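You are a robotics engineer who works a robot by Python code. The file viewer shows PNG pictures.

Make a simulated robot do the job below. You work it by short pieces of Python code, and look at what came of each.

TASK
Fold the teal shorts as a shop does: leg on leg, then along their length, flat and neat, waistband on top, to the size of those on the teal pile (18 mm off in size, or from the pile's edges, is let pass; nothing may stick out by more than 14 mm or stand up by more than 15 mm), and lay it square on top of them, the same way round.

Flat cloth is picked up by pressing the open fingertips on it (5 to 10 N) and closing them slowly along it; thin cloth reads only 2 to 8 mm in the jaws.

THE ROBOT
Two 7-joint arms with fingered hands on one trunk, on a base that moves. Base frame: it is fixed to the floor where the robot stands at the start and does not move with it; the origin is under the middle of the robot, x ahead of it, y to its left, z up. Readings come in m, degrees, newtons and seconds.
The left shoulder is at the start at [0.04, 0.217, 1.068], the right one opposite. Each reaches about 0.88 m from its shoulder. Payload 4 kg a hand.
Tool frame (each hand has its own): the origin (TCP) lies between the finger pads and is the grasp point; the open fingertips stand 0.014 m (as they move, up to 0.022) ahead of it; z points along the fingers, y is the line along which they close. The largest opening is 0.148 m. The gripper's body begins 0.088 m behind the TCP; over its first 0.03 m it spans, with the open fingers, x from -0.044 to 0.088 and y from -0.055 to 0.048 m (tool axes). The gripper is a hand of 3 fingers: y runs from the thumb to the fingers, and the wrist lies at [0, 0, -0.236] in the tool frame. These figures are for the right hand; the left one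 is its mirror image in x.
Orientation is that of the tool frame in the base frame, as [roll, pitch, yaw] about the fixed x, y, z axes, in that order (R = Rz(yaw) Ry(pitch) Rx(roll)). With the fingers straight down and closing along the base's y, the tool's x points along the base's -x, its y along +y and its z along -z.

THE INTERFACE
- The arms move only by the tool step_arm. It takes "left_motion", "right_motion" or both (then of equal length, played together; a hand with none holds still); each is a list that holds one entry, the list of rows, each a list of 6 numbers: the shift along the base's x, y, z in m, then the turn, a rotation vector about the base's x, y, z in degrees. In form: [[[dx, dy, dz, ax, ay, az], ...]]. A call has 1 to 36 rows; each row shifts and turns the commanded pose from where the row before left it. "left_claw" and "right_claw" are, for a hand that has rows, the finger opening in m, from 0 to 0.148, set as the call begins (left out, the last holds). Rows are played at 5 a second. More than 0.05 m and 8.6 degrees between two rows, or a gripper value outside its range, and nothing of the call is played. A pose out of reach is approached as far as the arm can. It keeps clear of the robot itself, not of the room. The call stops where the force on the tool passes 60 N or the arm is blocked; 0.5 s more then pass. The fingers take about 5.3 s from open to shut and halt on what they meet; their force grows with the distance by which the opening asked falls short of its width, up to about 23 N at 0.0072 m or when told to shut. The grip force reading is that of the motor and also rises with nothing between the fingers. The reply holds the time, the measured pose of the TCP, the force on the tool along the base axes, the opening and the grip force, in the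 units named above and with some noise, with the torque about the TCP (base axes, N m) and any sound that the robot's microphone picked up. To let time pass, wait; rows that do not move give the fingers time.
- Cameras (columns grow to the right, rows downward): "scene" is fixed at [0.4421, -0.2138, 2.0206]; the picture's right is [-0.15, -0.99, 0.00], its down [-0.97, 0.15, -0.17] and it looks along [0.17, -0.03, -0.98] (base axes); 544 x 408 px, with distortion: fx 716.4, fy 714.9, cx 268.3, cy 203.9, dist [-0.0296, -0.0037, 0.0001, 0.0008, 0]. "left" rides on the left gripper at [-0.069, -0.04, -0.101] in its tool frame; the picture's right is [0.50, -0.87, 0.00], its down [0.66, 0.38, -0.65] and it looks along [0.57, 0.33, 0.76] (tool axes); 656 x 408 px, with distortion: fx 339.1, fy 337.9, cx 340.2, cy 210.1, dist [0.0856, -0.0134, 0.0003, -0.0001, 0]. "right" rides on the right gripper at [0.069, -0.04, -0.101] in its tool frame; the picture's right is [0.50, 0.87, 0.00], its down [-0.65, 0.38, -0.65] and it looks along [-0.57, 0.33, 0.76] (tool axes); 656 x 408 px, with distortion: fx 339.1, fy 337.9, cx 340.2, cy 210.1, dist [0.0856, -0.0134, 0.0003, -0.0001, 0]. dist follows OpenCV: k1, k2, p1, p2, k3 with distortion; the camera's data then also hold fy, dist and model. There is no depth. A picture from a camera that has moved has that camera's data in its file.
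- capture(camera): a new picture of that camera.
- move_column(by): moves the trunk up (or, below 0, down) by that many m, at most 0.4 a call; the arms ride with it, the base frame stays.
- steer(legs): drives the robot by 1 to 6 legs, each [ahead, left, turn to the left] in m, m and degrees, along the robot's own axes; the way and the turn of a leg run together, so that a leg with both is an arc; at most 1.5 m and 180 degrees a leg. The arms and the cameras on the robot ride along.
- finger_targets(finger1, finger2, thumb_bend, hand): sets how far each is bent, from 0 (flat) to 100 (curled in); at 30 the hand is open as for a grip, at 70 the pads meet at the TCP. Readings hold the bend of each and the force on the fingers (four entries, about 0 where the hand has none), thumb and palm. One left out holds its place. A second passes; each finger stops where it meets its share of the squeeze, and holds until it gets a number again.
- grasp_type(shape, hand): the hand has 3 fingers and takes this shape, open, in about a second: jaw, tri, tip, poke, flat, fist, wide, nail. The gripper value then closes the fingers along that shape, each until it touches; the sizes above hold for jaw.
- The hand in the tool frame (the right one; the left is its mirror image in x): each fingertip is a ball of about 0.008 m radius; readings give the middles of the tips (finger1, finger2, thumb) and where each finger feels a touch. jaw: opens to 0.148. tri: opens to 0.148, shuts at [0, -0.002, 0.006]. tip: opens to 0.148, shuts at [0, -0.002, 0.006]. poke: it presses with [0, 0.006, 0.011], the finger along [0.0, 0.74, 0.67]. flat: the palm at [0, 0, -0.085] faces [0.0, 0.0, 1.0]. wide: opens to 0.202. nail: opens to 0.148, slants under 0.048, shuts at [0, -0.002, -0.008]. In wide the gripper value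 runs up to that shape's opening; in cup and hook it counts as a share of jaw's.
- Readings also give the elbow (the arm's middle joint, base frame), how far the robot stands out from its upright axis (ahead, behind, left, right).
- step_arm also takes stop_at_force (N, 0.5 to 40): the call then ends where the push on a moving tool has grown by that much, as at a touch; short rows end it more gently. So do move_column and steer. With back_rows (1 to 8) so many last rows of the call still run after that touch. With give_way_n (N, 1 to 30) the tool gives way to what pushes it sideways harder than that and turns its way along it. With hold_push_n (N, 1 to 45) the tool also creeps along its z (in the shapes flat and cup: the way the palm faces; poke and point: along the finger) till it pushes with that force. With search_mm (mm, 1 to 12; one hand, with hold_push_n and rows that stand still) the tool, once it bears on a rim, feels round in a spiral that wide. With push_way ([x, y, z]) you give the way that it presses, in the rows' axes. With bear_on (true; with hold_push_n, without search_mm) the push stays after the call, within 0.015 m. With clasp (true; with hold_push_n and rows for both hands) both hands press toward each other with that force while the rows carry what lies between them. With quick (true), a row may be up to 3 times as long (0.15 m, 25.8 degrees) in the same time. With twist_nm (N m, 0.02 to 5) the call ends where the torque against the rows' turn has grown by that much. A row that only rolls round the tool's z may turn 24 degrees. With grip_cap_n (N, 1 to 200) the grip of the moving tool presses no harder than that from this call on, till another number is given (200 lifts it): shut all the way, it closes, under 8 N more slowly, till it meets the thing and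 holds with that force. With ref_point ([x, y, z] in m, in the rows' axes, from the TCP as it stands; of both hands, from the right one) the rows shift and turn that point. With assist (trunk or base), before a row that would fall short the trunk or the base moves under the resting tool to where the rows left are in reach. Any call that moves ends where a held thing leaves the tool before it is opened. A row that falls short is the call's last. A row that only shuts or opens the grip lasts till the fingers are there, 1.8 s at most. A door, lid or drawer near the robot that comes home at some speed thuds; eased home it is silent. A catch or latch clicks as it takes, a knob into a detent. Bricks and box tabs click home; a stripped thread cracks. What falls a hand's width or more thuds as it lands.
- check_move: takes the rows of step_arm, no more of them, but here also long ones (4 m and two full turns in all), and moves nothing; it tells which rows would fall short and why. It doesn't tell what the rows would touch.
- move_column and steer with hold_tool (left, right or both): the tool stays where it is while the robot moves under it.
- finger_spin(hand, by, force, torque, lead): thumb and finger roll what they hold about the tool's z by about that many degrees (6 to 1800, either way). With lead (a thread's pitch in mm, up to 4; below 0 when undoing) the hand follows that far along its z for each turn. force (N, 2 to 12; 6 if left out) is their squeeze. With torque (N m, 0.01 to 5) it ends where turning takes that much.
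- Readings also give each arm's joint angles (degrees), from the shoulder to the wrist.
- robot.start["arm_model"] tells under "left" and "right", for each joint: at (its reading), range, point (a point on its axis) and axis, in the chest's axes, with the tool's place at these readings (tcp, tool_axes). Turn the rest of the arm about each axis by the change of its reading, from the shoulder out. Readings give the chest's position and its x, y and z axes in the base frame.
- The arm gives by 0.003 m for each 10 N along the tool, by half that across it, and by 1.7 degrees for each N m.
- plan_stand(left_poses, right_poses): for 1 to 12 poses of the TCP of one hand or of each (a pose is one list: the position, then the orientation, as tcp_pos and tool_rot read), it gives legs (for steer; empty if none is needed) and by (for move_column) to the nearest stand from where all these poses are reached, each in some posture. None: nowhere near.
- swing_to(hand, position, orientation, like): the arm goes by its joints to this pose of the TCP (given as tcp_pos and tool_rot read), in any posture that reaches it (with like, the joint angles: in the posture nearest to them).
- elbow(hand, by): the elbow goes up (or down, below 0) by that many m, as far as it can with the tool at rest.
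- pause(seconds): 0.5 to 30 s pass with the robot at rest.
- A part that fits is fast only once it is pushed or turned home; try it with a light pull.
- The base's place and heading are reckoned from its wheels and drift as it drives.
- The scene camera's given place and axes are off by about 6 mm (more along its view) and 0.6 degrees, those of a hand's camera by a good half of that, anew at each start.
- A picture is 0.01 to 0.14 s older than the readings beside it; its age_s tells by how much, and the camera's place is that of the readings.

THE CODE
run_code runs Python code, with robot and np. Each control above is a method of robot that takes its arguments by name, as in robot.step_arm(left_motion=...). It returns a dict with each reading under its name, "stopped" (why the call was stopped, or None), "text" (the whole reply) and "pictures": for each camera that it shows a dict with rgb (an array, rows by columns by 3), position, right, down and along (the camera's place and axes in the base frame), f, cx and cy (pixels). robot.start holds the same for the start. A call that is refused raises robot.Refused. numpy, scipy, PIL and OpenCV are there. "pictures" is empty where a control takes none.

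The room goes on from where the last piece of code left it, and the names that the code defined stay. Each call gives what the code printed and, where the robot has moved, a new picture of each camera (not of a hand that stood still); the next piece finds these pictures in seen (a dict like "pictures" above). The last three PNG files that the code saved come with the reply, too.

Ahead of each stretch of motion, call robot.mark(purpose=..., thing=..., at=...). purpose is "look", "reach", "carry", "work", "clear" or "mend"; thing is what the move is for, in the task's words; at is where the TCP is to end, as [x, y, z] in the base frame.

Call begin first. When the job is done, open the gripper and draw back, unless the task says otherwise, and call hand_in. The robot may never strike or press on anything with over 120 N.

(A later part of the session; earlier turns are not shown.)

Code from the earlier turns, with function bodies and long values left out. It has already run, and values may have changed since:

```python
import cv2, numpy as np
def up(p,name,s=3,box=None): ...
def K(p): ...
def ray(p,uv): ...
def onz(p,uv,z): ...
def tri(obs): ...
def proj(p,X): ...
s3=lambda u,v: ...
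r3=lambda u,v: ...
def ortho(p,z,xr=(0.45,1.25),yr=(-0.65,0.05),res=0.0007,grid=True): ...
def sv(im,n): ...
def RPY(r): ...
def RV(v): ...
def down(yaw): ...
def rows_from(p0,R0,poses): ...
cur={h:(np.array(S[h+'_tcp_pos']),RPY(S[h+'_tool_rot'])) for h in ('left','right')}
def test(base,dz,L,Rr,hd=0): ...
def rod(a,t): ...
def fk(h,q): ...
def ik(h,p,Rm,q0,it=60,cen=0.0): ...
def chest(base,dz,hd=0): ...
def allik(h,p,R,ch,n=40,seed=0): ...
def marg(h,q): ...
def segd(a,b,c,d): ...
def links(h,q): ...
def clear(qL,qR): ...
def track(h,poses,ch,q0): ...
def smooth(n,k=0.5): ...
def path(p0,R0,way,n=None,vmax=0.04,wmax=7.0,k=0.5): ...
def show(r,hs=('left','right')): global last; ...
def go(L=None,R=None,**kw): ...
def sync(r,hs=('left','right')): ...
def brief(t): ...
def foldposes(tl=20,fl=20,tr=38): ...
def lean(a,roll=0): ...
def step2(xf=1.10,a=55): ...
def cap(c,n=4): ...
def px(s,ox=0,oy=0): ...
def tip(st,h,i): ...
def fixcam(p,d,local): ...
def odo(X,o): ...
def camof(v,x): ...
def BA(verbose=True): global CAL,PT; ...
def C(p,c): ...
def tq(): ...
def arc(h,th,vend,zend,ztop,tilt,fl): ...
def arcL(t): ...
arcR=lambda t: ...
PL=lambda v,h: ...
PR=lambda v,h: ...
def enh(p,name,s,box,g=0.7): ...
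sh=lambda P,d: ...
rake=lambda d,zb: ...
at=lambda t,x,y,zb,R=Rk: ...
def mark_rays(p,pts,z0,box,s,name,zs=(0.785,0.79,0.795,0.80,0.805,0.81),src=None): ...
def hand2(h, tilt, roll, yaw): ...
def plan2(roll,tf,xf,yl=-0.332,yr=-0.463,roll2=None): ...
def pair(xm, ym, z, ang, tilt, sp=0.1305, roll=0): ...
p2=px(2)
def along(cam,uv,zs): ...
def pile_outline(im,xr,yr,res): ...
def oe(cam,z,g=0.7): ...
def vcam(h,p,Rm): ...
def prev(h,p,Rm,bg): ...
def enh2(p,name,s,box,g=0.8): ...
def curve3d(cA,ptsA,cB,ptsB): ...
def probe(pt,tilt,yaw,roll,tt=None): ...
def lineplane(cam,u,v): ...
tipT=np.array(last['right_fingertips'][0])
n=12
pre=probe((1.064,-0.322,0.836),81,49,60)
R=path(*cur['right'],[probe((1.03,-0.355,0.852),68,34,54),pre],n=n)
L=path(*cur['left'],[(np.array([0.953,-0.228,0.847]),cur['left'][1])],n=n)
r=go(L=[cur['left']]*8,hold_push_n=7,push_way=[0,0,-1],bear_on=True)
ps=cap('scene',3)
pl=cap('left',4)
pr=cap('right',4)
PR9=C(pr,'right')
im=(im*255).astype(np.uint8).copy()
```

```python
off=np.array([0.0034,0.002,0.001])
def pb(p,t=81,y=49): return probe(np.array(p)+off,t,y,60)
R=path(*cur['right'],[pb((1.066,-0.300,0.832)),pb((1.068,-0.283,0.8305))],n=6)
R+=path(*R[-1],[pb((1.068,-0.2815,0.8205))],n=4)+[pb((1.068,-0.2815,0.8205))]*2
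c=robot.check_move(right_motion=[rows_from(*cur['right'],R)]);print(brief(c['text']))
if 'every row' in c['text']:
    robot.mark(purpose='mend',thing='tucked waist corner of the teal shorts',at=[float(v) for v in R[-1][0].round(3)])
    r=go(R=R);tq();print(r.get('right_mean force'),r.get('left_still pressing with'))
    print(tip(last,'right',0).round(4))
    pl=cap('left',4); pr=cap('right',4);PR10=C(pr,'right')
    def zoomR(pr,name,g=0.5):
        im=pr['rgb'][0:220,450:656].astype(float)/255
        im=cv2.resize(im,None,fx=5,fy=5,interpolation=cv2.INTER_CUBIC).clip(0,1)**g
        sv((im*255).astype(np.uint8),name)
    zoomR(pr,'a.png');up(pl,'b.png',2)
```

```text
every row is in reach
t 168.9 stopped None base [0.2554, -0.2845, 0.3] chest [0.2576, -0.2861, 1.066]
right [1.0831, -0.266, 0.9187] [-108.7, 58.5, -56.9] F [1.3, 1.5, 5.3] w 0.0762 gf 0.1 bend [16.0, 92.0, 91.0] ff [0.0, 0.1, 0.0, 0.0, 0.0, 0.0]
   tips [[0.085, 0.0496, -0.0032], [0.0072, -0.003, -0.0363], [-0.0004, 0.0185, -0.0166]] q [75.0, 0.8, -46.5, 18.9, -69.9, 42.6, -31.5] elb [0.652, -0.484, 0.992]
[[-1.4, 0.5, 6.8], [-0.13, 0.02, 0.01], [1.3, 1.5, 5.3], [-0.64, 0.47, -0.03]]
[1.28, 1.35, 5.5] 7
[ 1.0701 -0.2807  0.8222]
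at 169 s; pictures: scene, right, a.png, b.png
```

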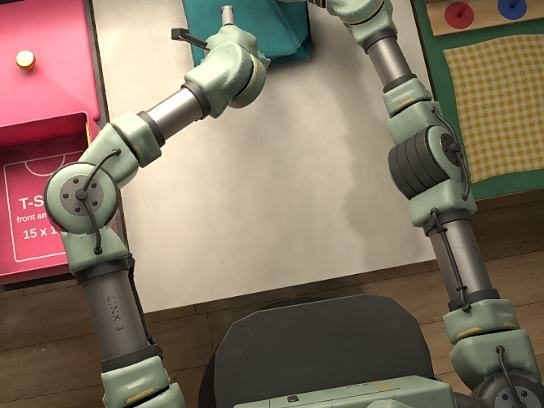

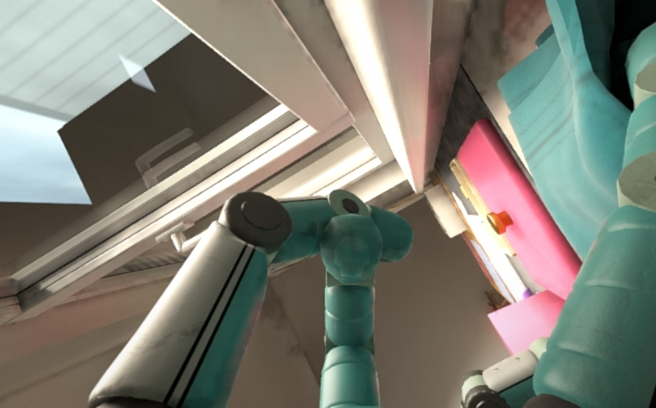

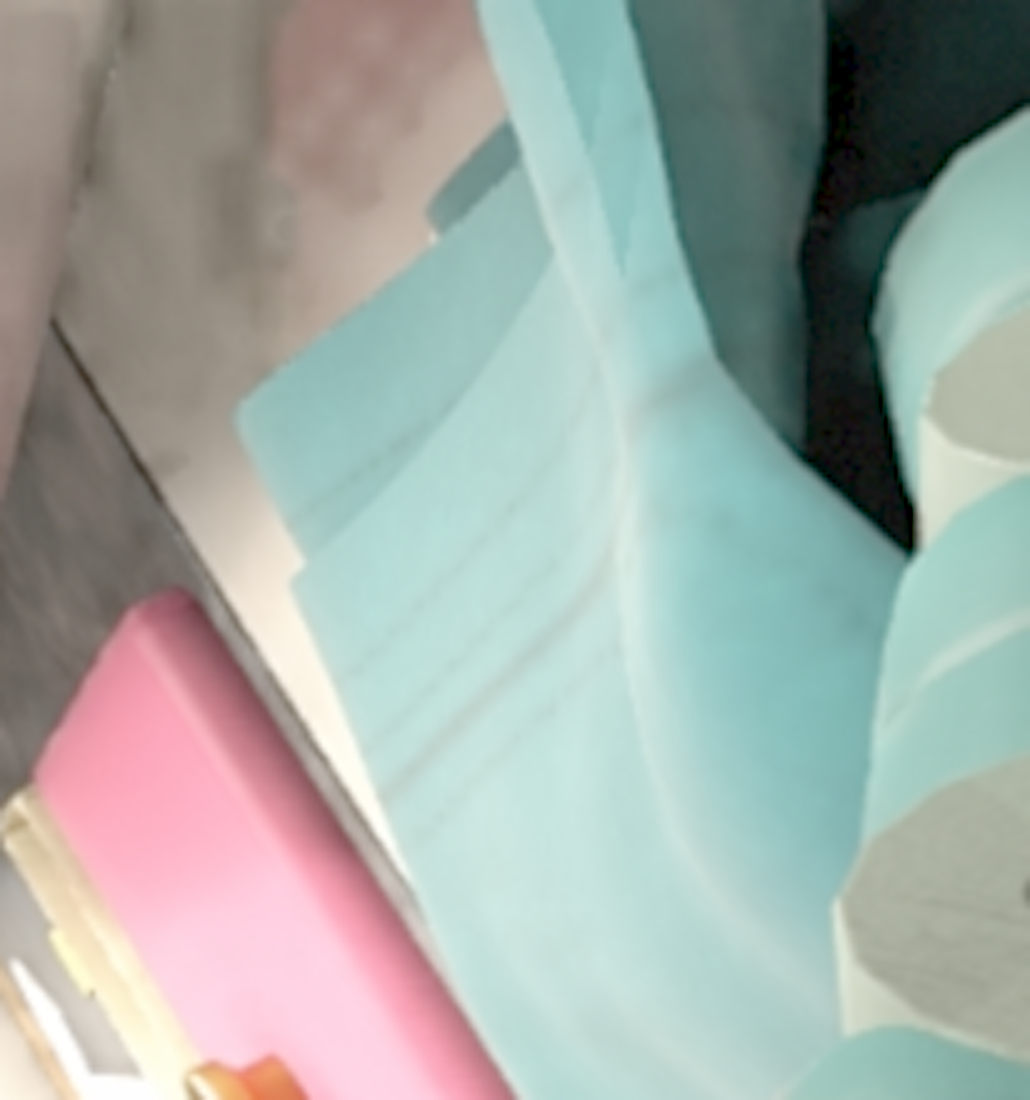

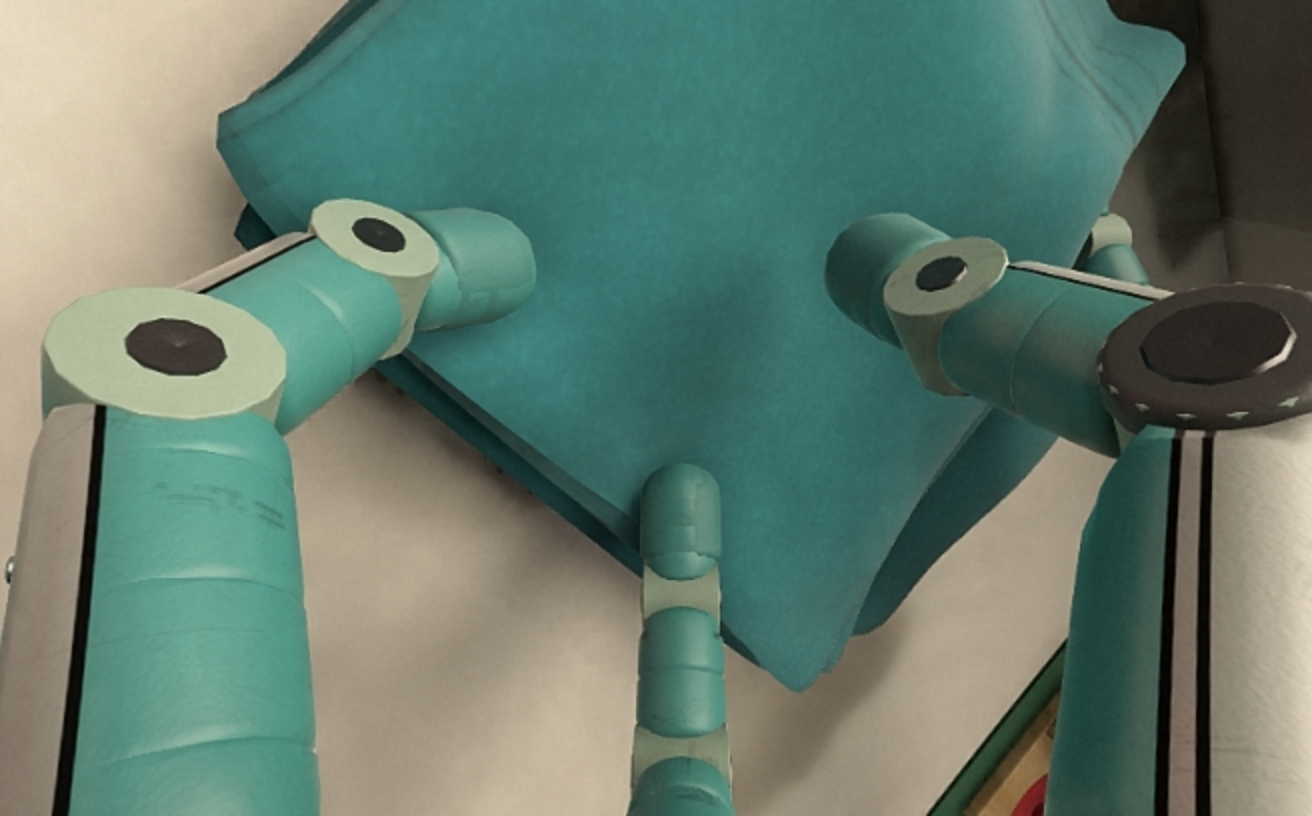

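```python
W=[pb((1.076,-0.282,0.8175),81.3,46),pb((1.086,-0.2825,0.8155),81.6,41),pb((1.102,-0.283,0.815),82,34)]
R=path(*cur['right'],W,n=12)
R+=[R[-1]]*2
c=robot.check_move(right_motion=[rows_from(*cur['right'],R)]);print(brief(c['text']))
if 'every row' in c['text']:
    robot.mark(purpose='mend',thing='tucked waist corner of the teal shorts',at=[float(v) for v in R[-1][0].round(3)])
    r=go(R=R);tq();print(r.get('right_mean force'),r.get('left_still pressing with'))
    print(tip(last,'right',0).round(4))
    pl=cap('left',4); pr=cap('right',4);PR11=C(pr,'right');PL11=C(pl,'left')
    zoomR(pr,'a.png');up(pl,'b.png',2)
```

```text
every row is in reach
t 172.3 stopped None base [0.2554, -0.2845, 0.3] chest [0.2572, -0.2859, 1.0653]
right [1.1182, -0.2702, 0.9144] [-107.1, 59.1, -70.4] F [-0.5, 1.0, 6.1] w 0.0744 gf 0.1 bend [18.0, 92.0, 89.0] ff [0.1, 0.0, 0.0, 0.0, 0.1, 0.0]
   tips [[0.0827, 0.0498, -0.0008], [0.0077, -0.004, -0.0359], [-0.0001, 0.0167, -0.0154]] q [75.9, -4.2, -48.9, 13.6, -61.6, 22.9, -26.0] elb [0.65, -0.451, 0.997]
[[-0.7, 0.8, 6.2], [-0.14, 0.01, -0.04], [-0.5, 1.0, 6.1], [-0.37, 0.62, -0.06]]
[-0.31, 1.25, 6.1] 7
[ 1.1043 -0.2771  0.8191]
at 172 s; pictures: scene, right, a.png, b.png
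```

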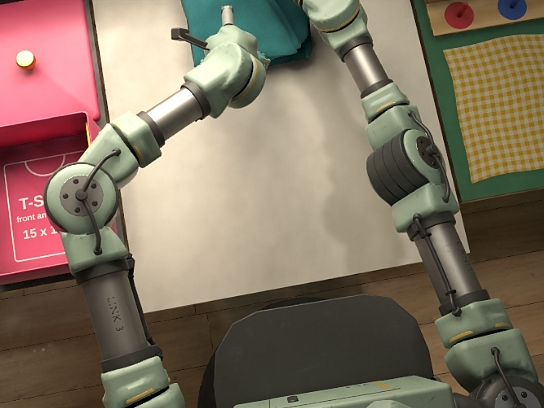

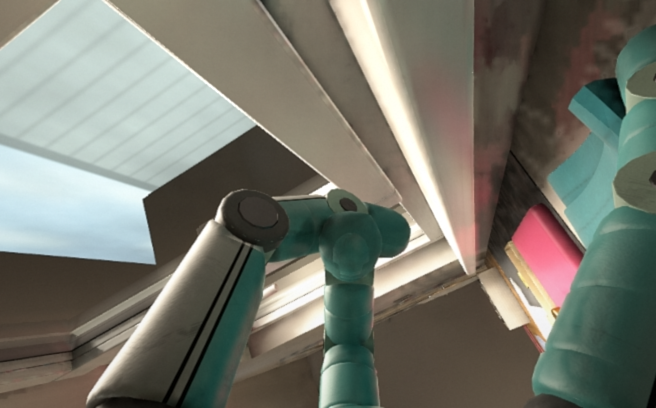

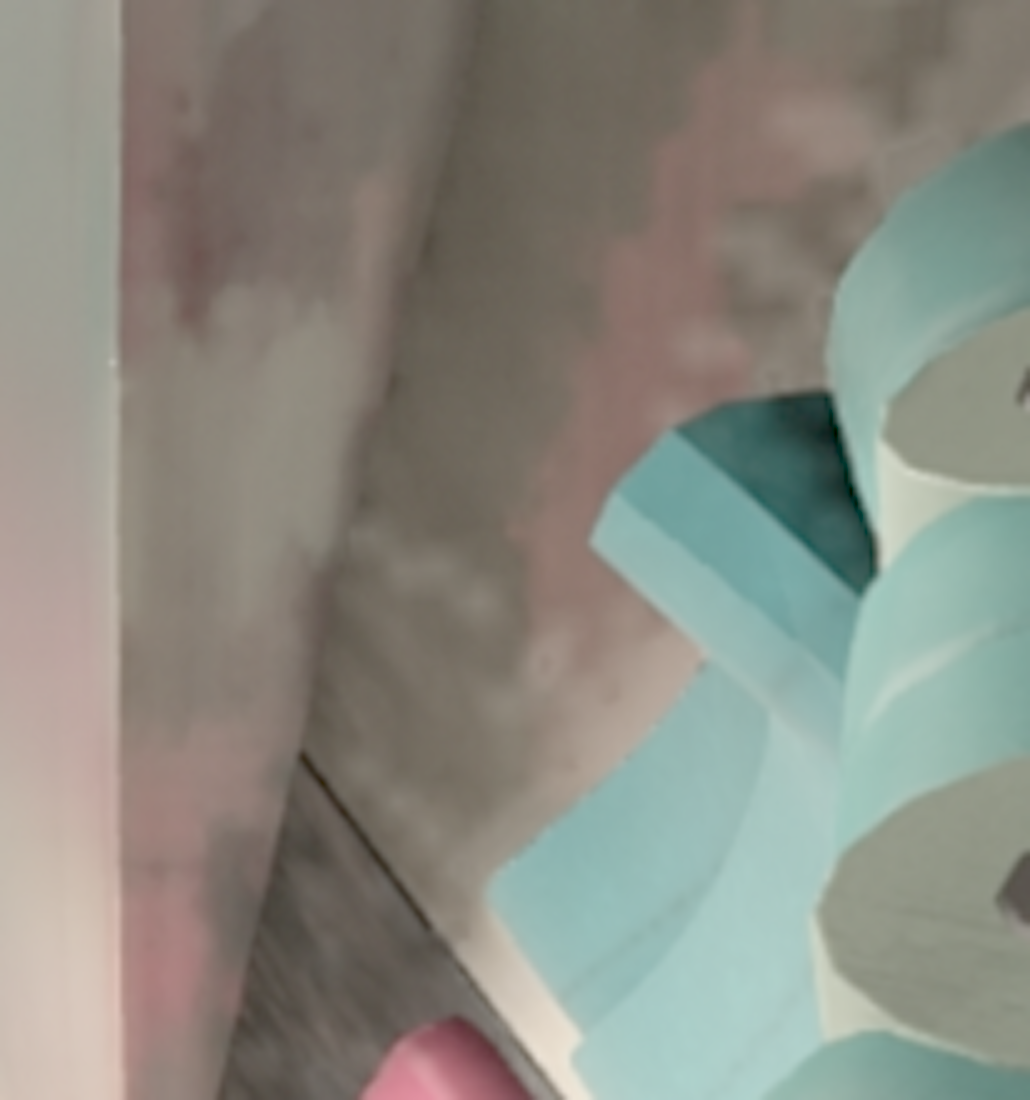

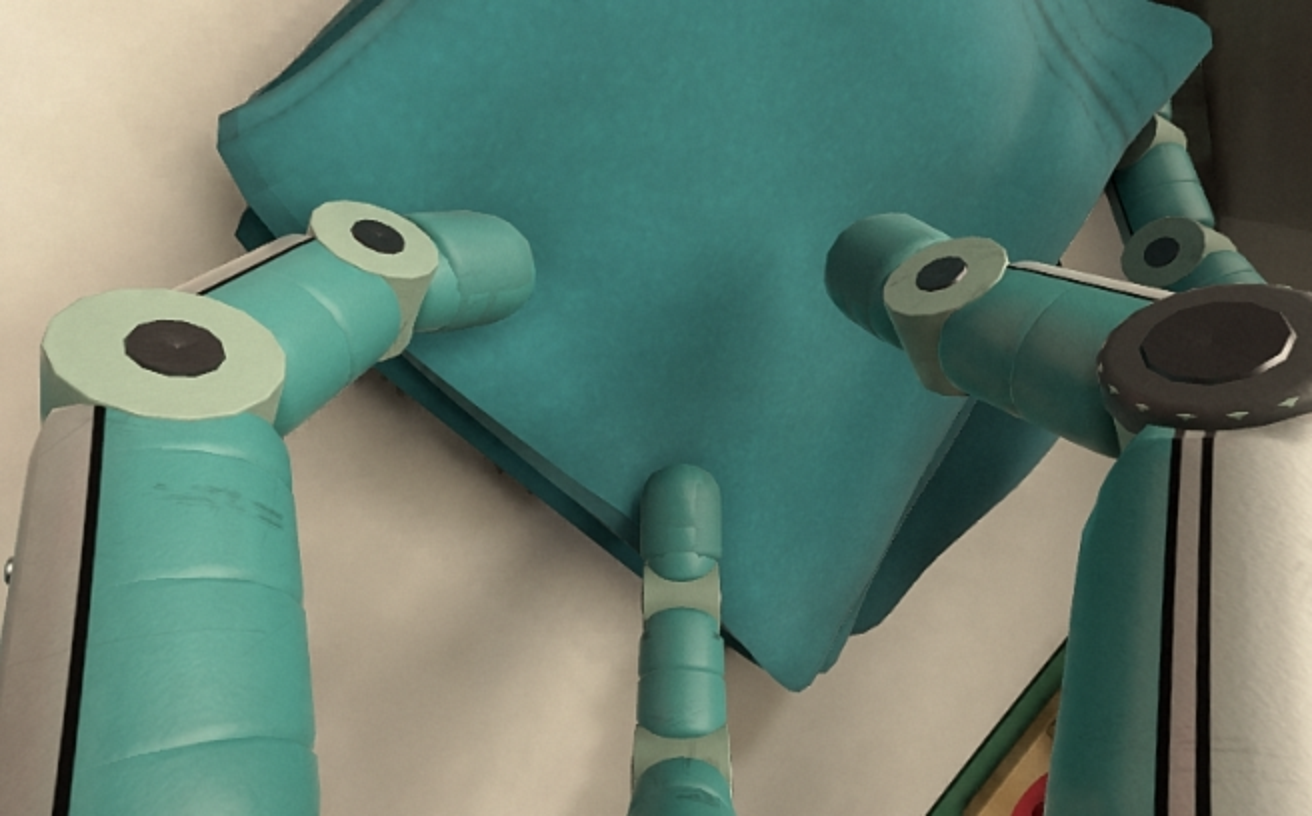

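```python
W=[pb((1.101,-0.285,0.828),82,34),pb((1.092,-0.31,0.834),80,33),pb((1.065,-0.345,0.848),72,30),probe((1.035,-0.36,0.85),66,26,52)]
R=path(*cur['right'],W,n=12)
print(np.array([p+Q.apply(tipT) for p,Q in R]).round(3))
c=robot.check_move(right_motion=[rows_from(*cur['right'],R)]);print(brief(c['text']))
if 'every row' in c['text']:
    robot.mark(purpose='clear',thing='waist corner of the teal shorts',at=[float(v) for v in R[-1][0].round(3)])
    r=go(R=R);tq();print(r.get('right_mean force'),r.get('left_still pressing with'))
    print(tip(last,'right',0).round(4))
    pl=cap('left',4); pr=cap('right',4);PR12=C(pr,'right');PL12=C(pl,'left')
    enh2(pr,'a.png',4,(380,0,656,300),g=0.6);up(pl,'b.png',2)
```

```text
[[ 1.105 -0.282  0.825]
 [ 1.103 -0.285  0.83 ]
 [ 1.099 -0.298  0.833]
 [ 1.093 -0.312  0.836]
 [ 1.086 -0.324  0.841]
 [ 1.078 -0.336  0.846]
 [ 1.069 -0.343  0.849]
 [ 1.062 -0.348  0.85 ]
 [ 1.054 -0.352  0.851]
 [ 1.047 -0.355  0.851]
 [ 1.04  -0.358  0.851]
 [ 1.035 -0.36   0.85 ]]
every row is in reach
t 176.2 stopped None base [0.2554, -0.2845, 0.3] chest [0.2575, -0.2863, 1.0687]
right [1.0657, -0.33, 0.9378] [-126.5, 45.7, -91.8] F [0.8, 0.4, 2.5] w 0.077 gf 0.1 bend [16.0, 93.0, 91.0] ff [0.0, 0.0, 0.0, 0.1, 0.1, 0.1]
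   tips [[0.0848, 0.05, -0.0033], [0.009, -0.0049, -0.0366], [0.0003, 0.0185, -0.0162]] q [88.9, 19.6, -94.1, 63.3, -135.9, 30.5, 87.6] elb [0.648, -0.595, 1.061]
[[-1.6, 1.1, 7.1], [-0.15, -0.02, -0.04], [0.8, 0.4, 2.5], [-0.2, 0.36, 0.03]]
None 7
[ 1.0323 -0.3608  0.8504]
at 176 s; pictures: scene, right, a.png, b.png
```

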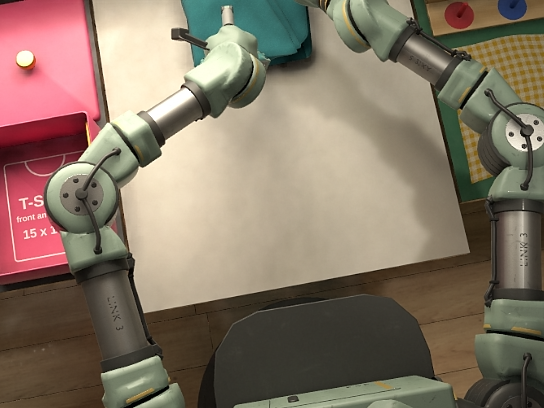

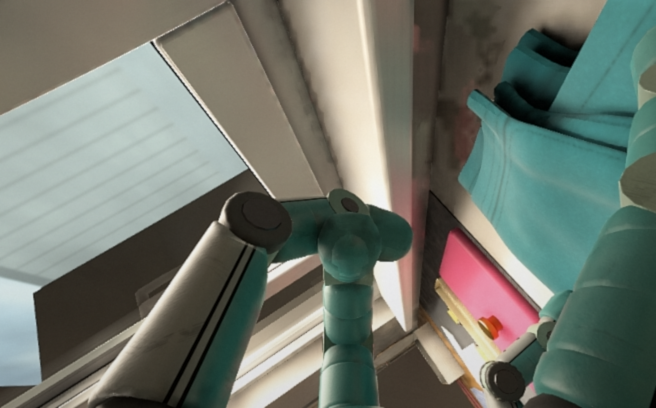

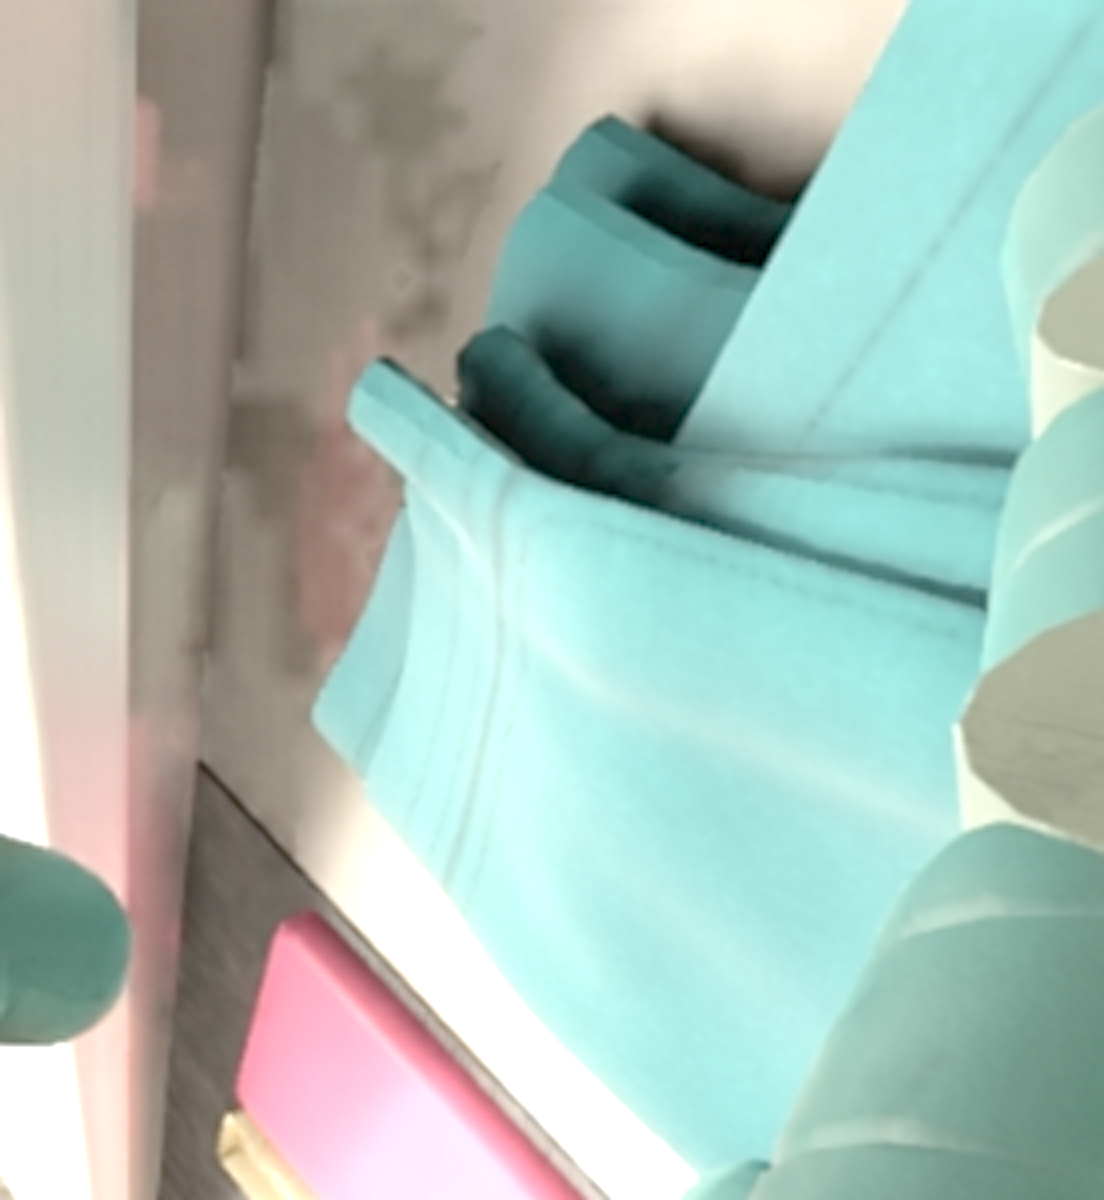

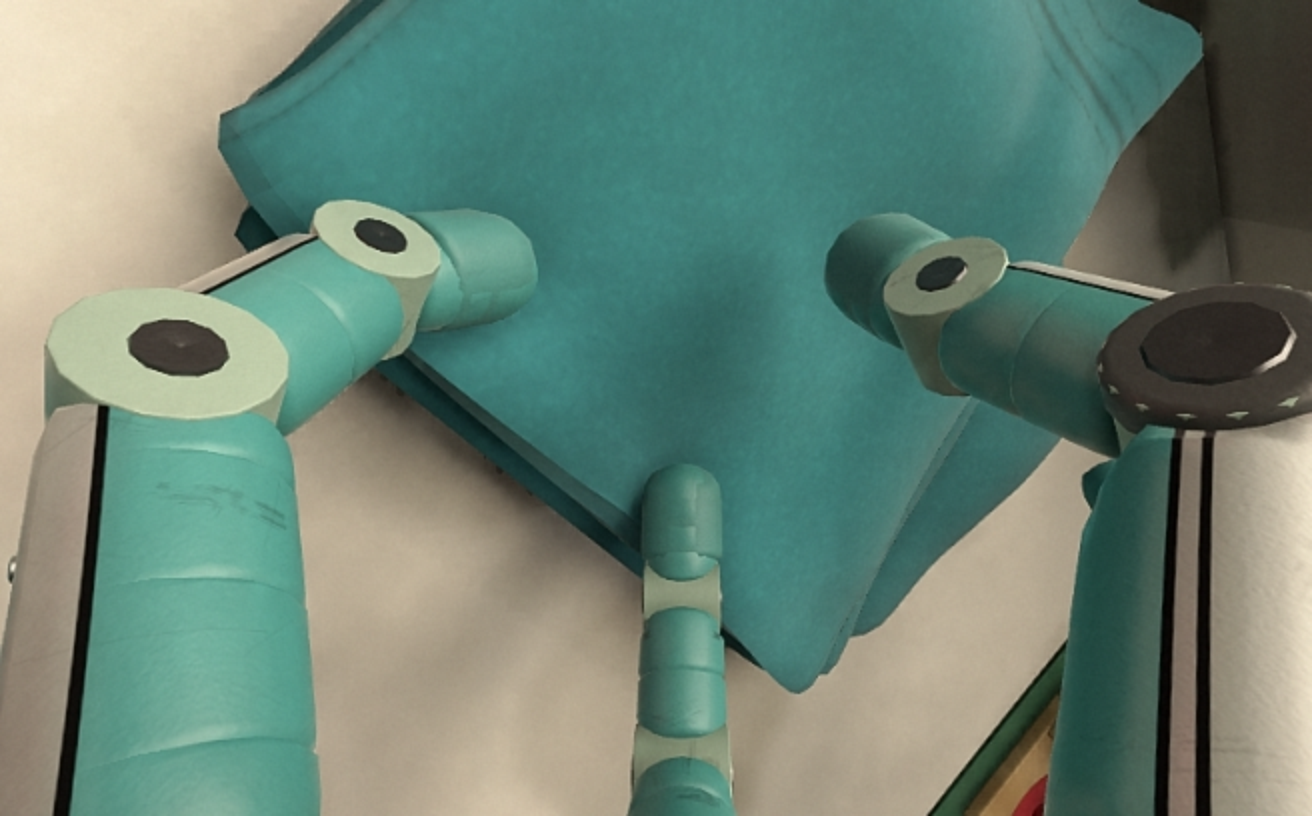

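```python
c4=px(4,380,0)
enh2(pl,'b.png',6,(480,0,640,160),g=0.7)
print('top corner',tri([(PR12,c4(352,405)),(PL12,p2(1200,38))]),tri([(PR12,c4(380,362)),(PL12,p2(1202,55))]))
print('seam R',tri([(PR12,c4(512,480)),(PL12,p2(1122,145))]))
for nm,uv in (('low corner',(497,327)),('low corner b',(460,360)),('pile',(545,195))):
    print(nm,[onz(PR12,c4(*uv),z).round(4) for z in (0.805,0.812,0.816,0.82)])
topA=[c4(*q) for q in ((440,410),(525,468),(600,490),(700,520),(800,550),(900,578),(980,605))]
topB=[p2(*q) for q in ((1202,55),(1160,103),(1122,147),(1095,205),(1062,258))]
for o in curve3d(PR12,topA,PL12,topB):print('top edge',o)
```

```text
top corner (array([ 1.1069, -0.2735,  0.8349]), [0.001, 0.001]) (array([ 1.1078, -0.2795,  0.8326]), [0.0006, 0.0006])
seam R (array([ 1.0787, -0.2812,  0.8334]), [0.0009, 0.0009])
low corner [array([ 1.1098, -0.2662,  0.805 ]), array([ 1.1049, -0.2745,  0.812 ]), array([ 1.1022, -0.2793,  0.816 ]), array([ 1.0994, -0.284 ,  0.82  ])]
low corner b [array([ 1.1143, -0.2558,  0.805 ]), array([ 1.1092, -0.2646,  0.812 ]), array([ 1.1063, -0.2697,  0.816 ]), array([ 1.1034, -0.2747,  0.82  ])]
pile [array([ 1.1098, -0.2902,  0.805 ]), array([ 1.105 , -0.2974,  0.812 ]), array([ 1.1022, -0.3016,  0.816 ]), array([ 1.0994, -0.3057,  0.82  ])]
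top edge (array([ 1.0948, -0.2806,  0.8325]), 0.52)
top edge (array([ 1.0792, -0.2824,  0.8325]), 0.48)
top edge (array([ 1.0685, -0.2879,  0.8325]), 0.27)
top edge (array([ 1.056 , -0.2936,  0.832 ]), 0.22)
top edge (array([ 1.0458, -0.2962,  0.8295]), 14.94)
top edge (array([ 1.0366, -0.2984,  0.827 ]), 35.16)
top edge (array([ 1.0294, -0.3005,  0.826 ]), 50.02)
at 176 s; pictures: b.png
```

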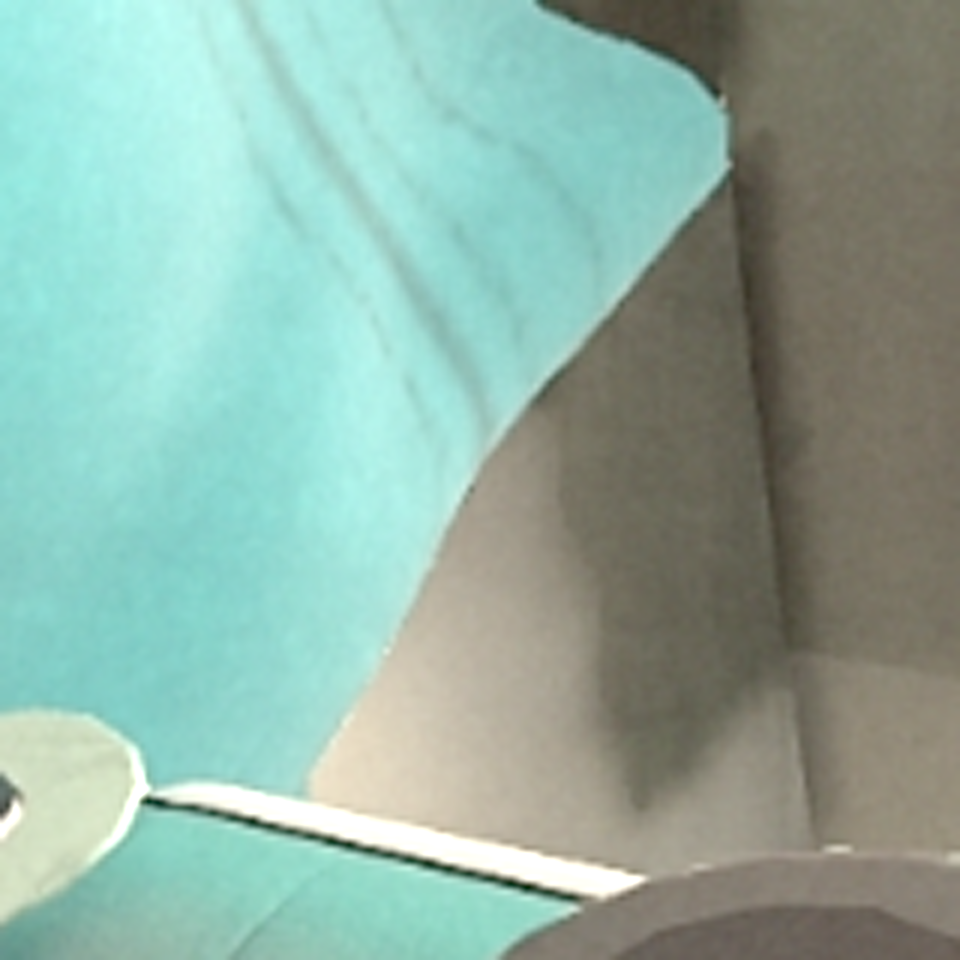

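```python
l6=px(6,480,0)
seamLL=[l6(*q) for q in ((238,0),(280,65),(340,160),(400,262),(450,335),(480,390),(492,435))]
seamRR=[c4(*q) for q in ((515,475),(503,510),(499,560),(500,620),(493,690),(478,770),(458,850),(448,885))]
for o in curve3d(PL12,seamLL,PR12,seamRR):print('seam',o)
for uv in seamRR: print([onz(PR12,uv,z).round(4) for z in (0.82,0.825,0.83)])
```

```text
seam (array([ 1.0926, -0.2494,  0.8075]), 4.4)
seam (array([ 1.0902, -0.2541,  0.812 ]), 3.67)
seam (array([ 1.0877, -0.2616,  0.8175]), 2.7)
seam (array([ 1.0843, -0.2691,  0.8235]), 2.17)
seam (array([ 1.0823, -0.2748,  0.828 ]), 1.09)
seam (array([ 1.0805, -0.2788,  0.831 ]), 1.08)
seam (array([ 1.0783, -0.2815,  0.833 ]), 2.62)
[array([ 1.0878, -0.2633,  0.82  ]), array([ 1.0847, -0.2701,  0.825 ]), array([ 1.0817, -0.2768,  0.83  ])]
[array([ 1.0873, -0.2555,  0.82  ]), array([ 1.0843, -0.2626,  0.825 ]), array([ 1.0812, -0.2696,  0.83  ])]
[array([ 1.0845, -0.2457,  0.82  ]), array([ 1.0815, -0.253 ,  0.825 ]), array([ 1.0786, -0.2604,  0.83  ])]
[array([ 1.0799, -0.2339,  0.82  ]), array([ 1.0771, -0.2417,  0.825 ]), array([ 1.0743, -0.2495,  0.83  ])]
[array([ 1.0754, -0.2171,  0.82  ]), array([ 1.0728, -0.2255,  0.825 ]), array([ 1.0702, -0.2339,  0.83  ])]
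[array([ 1.0708, -0.1935,  0.82  ]), array([ 1.0684, -0.2028,  0.825 ]), array([ 1.066 , -0.2121,  0.83  ])]
[array([ 1.0665, -0.1641,  0.82  ]), array([ 1.0642, -0.1745,  0.825 ]), array([ 1.0619, -0.1849,  0.83  ])]
[array([ 1.0645, -0.149 ,  0.82  ]), array([ 1.0623, -0.16  ,  0.825 ]), array([ 1.0602, -0.1709,  0.83  ])]
at 176 s; pictures: none, as the robot has not moved
```

```python
W=[pb((1.07,-0.30,0.862),74,28),pb((1.090,-0.262,0.850),80,30),pb((1.092,-0.264,0.833),80,30),pb((1.092,-0.274,0.819),80,30)]
R=path(*cur['right'],W,n=15);R+=[R[-1]]*2
print(np.array([p+Q.apply(tipT) for p,Q in R]).round(3)[::2])
c=robot.check_move(right_motion=[rows_from(*cur['right'],R)]);print(brief(c['text']))
if 'every row' in c['text']:
    robot.mark(purpose='work',thing='waistband of the teal shorts',at=[float(v) for v in R[-1][0].round(3)])
    r=go(R=R);tq();print(r.get('right_mean force'),r.get('left_still pressing with'))
    print(tip(last,'right',0).round(4))
    pl=cap('left',4); pr=cap('right',4);PR13=C(pr,'right');PL13=C(pl,'left')
    zoomR(pr,'a.png',0.7);up(pl,'b.png',2)
```

```text
[[ 1.039 -0.355  0.853]
 [ 1.049 -0.342  0.858]
 [ 1.061 -0.323  0.863]
 [ 1.073 -0.299  0.863]
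 [ 1.086 -0.272  0.858]
 [ 1.094 -0.26   0.848]
 [ 1.095 -0.264  0.83 ]
 [ 1.095 -0.272  0.82 ]
 [ 1.095 -0.272  0.82 ]]
every row is in reach
t 180.3 stopped None base [0.2554, -0.2845, 0.3] chest [0.2572, -0.2857, 1.067]
right [1.1135, -0.2608, 0.9172] [-110.6, 58.6, -77.5] F [0.6, 3.2, 7.1] w 0.0729 gf 0.1 bend [19.0, 93.0, 90.0] ff [0.0, 0.0, 0.0, 0.1, 0.0, 0.0]
   tips [[0.0816, 0.0489, -0.0007], [0.0091, -0.0053, -0.0386], [0.0004, 0.0186, -0.0148]] q [84.2, 1.8, -106.4, 30.7, -104.9, -3.9, 88.1] elb [0.657, -0.483, 1.023]
[[-0.8, 0.7, 6.5], [-0.24, 0.01, -0.07], [0.6, 3.2, 7.1], [-0.25, 0.69, -0.14]]
[0.55, 3.22, 6.74] 7
[ 1.0969 -0.2682  0.8238]
at 180 s; pictures: scene, right, a.png, b.png
```

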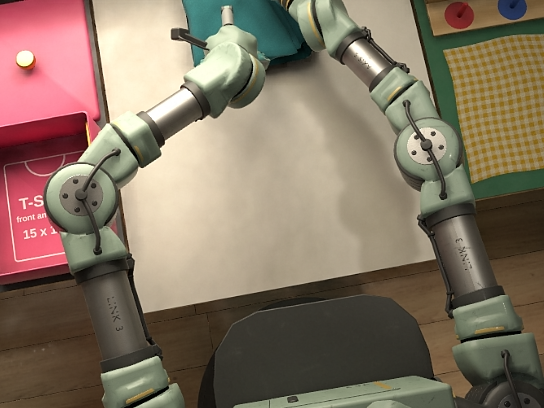

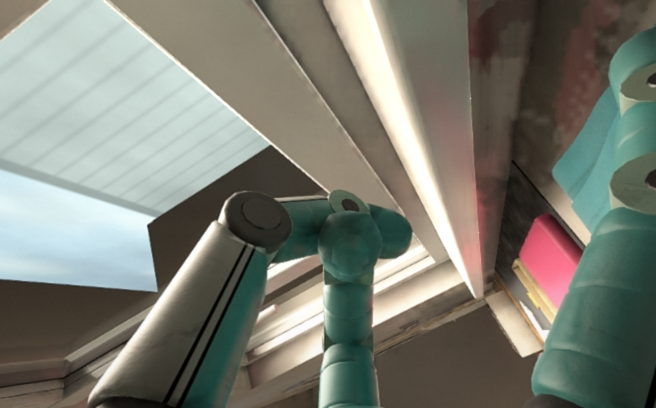

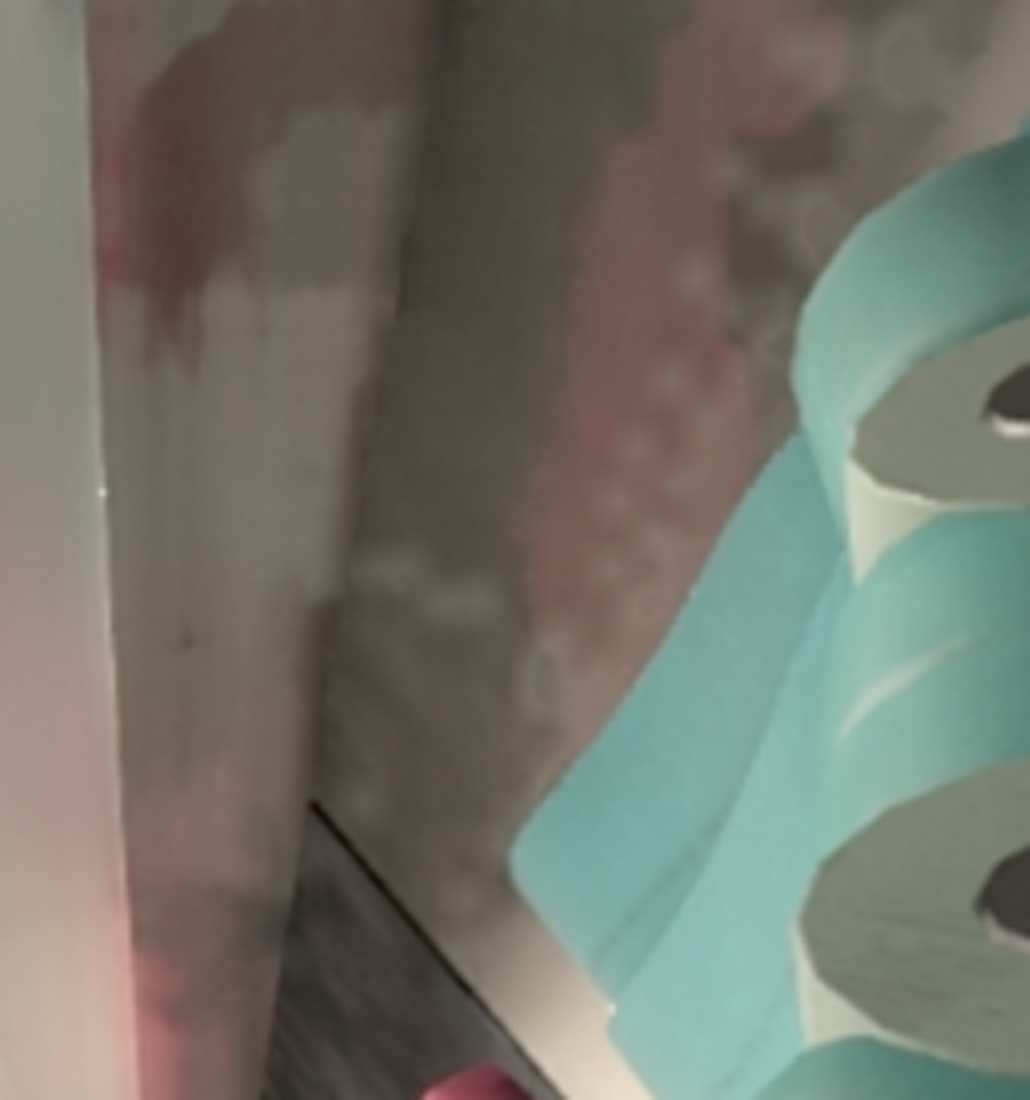

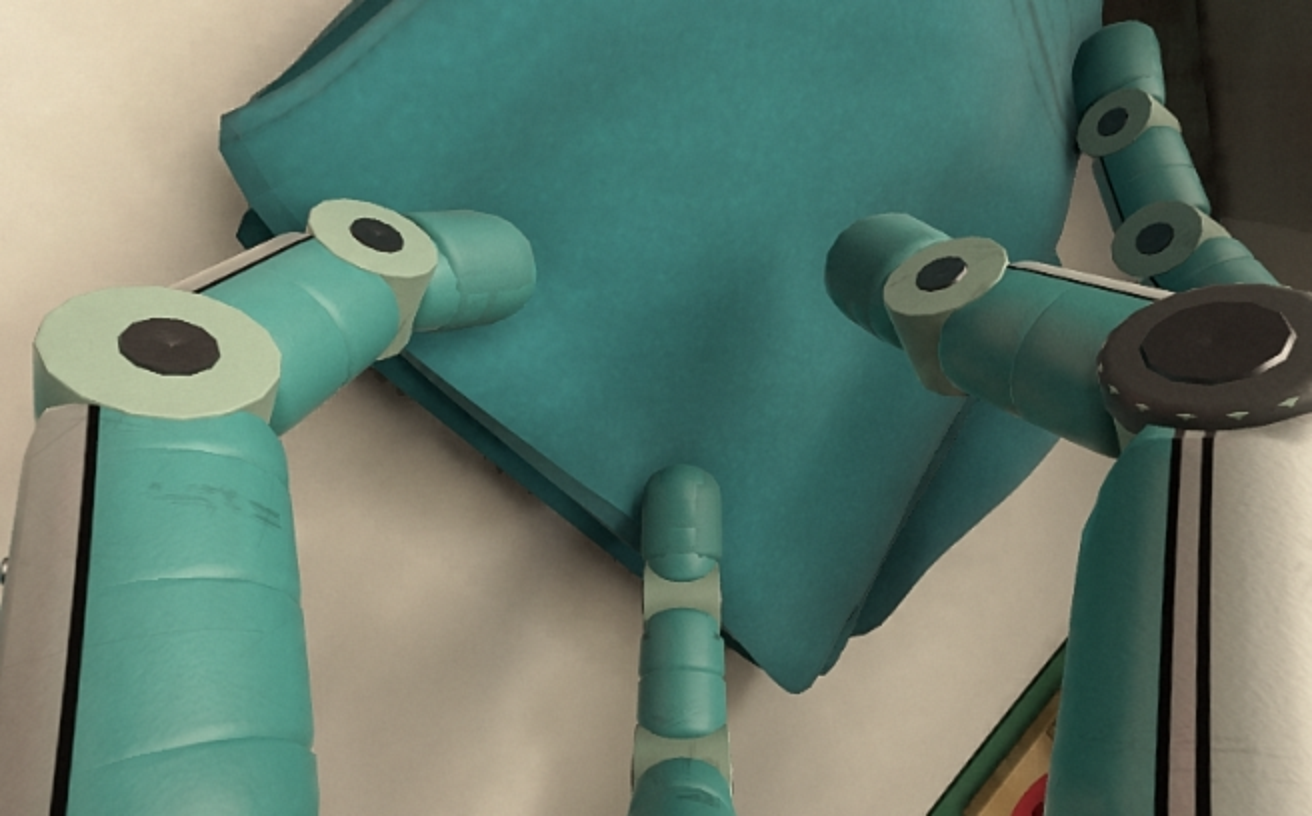

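```python
r=robot.pause(seconds=8);show(r);tq()
W=[pb((1.092,-0.274,0.836),80,30),pb((1.08,-0.30,0.856),77,29),probe((1.04,-0.358,0.855),67,26,52)]
R=path(*cur['right'],W,n=11)
c=robot.check_move(right_motion=[rows_from(*cur['right'],R)]);print(brief(c['text']))
if 'every row' in c['text']:
    robot.mark(purpose='clear',thing='waistband of the teal shorts',at=[float(v) for v in R[-1][0].round(3)])
    r=go(R=R);tq();print(r.get('left_still pressing with'))
    pl=cap('left',4); pr=cap('right',4);PR14=C(pr,'right');PL14=C(pl,'left')
    enh2(pr,'a.png',4,(380,0,656,300),g=0.6);up(pl,'b.png',2);enh2(pl,'c.png',6,(480,0,640,160),g=0.7)
```

```text
t 188.3 stopped None base [0.2554, -0.2845, 0.3] chest [0.2572, -0.2858, 1.067]
left [0.9506, -0.2275, 0.8433] [-145.7, 0.0, -92.8] F [-0.9, 0.5, 6.6] w 0.0599 gf 0.1 bend [54.0, 54.0, 54.0] ff [0.1, 0.0, 0.1, 0.0, 0.0, 0.0]
   tips [[-0.0324, 0.0189, 0.0064], [0.0333, 0.0198, 0.006], [0.0006, -0.0371, 0.0066]] q [95.2, 15.1, -104.6, 76.7, -134.8, 73.0, 48.2] elb [0.65, -0.0, 1.093]
right [1.1136, -0.2611, 0.9172] [-110.6, 58.6, -77.5] F [0.8, 3.2, 6.9] w 0.0729 gf 0.1 bend [19.0, 94.0, 89.0] ff [0.0, 0.0, 0.0, 0.0, 0.0, 0.0]
   tips [[0.0816, 0.0489, -0.0007], [0.0099, -0.0054, -0.0389], [0.0003, 0.0167, -0.0148]] q [84.2, 1.8, -106.4, 30.7, -104.9, -3.9, 88.1] elb [0.657, -0.483, 1.022]
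[[-0.9, 0.5, 6.6], [-0.2, 0.0, -0.05], [0.8, 3.2, 6.9], [-0.26, 0.68, -0.15]]
every row is in reach
t 191.1 stopped None base [0.2554, -0.2845, 0.3] chest [0.2575, -0.2863, 1.0671]
right [1.0693, -0.328, 0.9434] [-125.2, 46.2, -90.6] F [1.3, 1.2, 2.5] w 0.077 gf 0.1 bend [16.0, 95.0, 89.0] ff [0.0, 0.0, 0.0, 0.0, 0.0, 0.0]
   tips [[0.085, 0.0503, -0.0035], [0.0112, -0.0065, -0.0392], [0.0003, 0.0167, -0.0148]] q [87.1, 19.3, -89.5, 62.4, -136.4, 31.5, 83.7] elb [0.648, -0.593, 1.05]
[[-1.7, 1.5, 7.0], [-0.26, -0.01, -0.12], [1.3, 1.2, 2.5], [-0.25, 0.4, -0.04]]
7
at 191 s; pictures: scene, right, a.png, b.png, c.png
```

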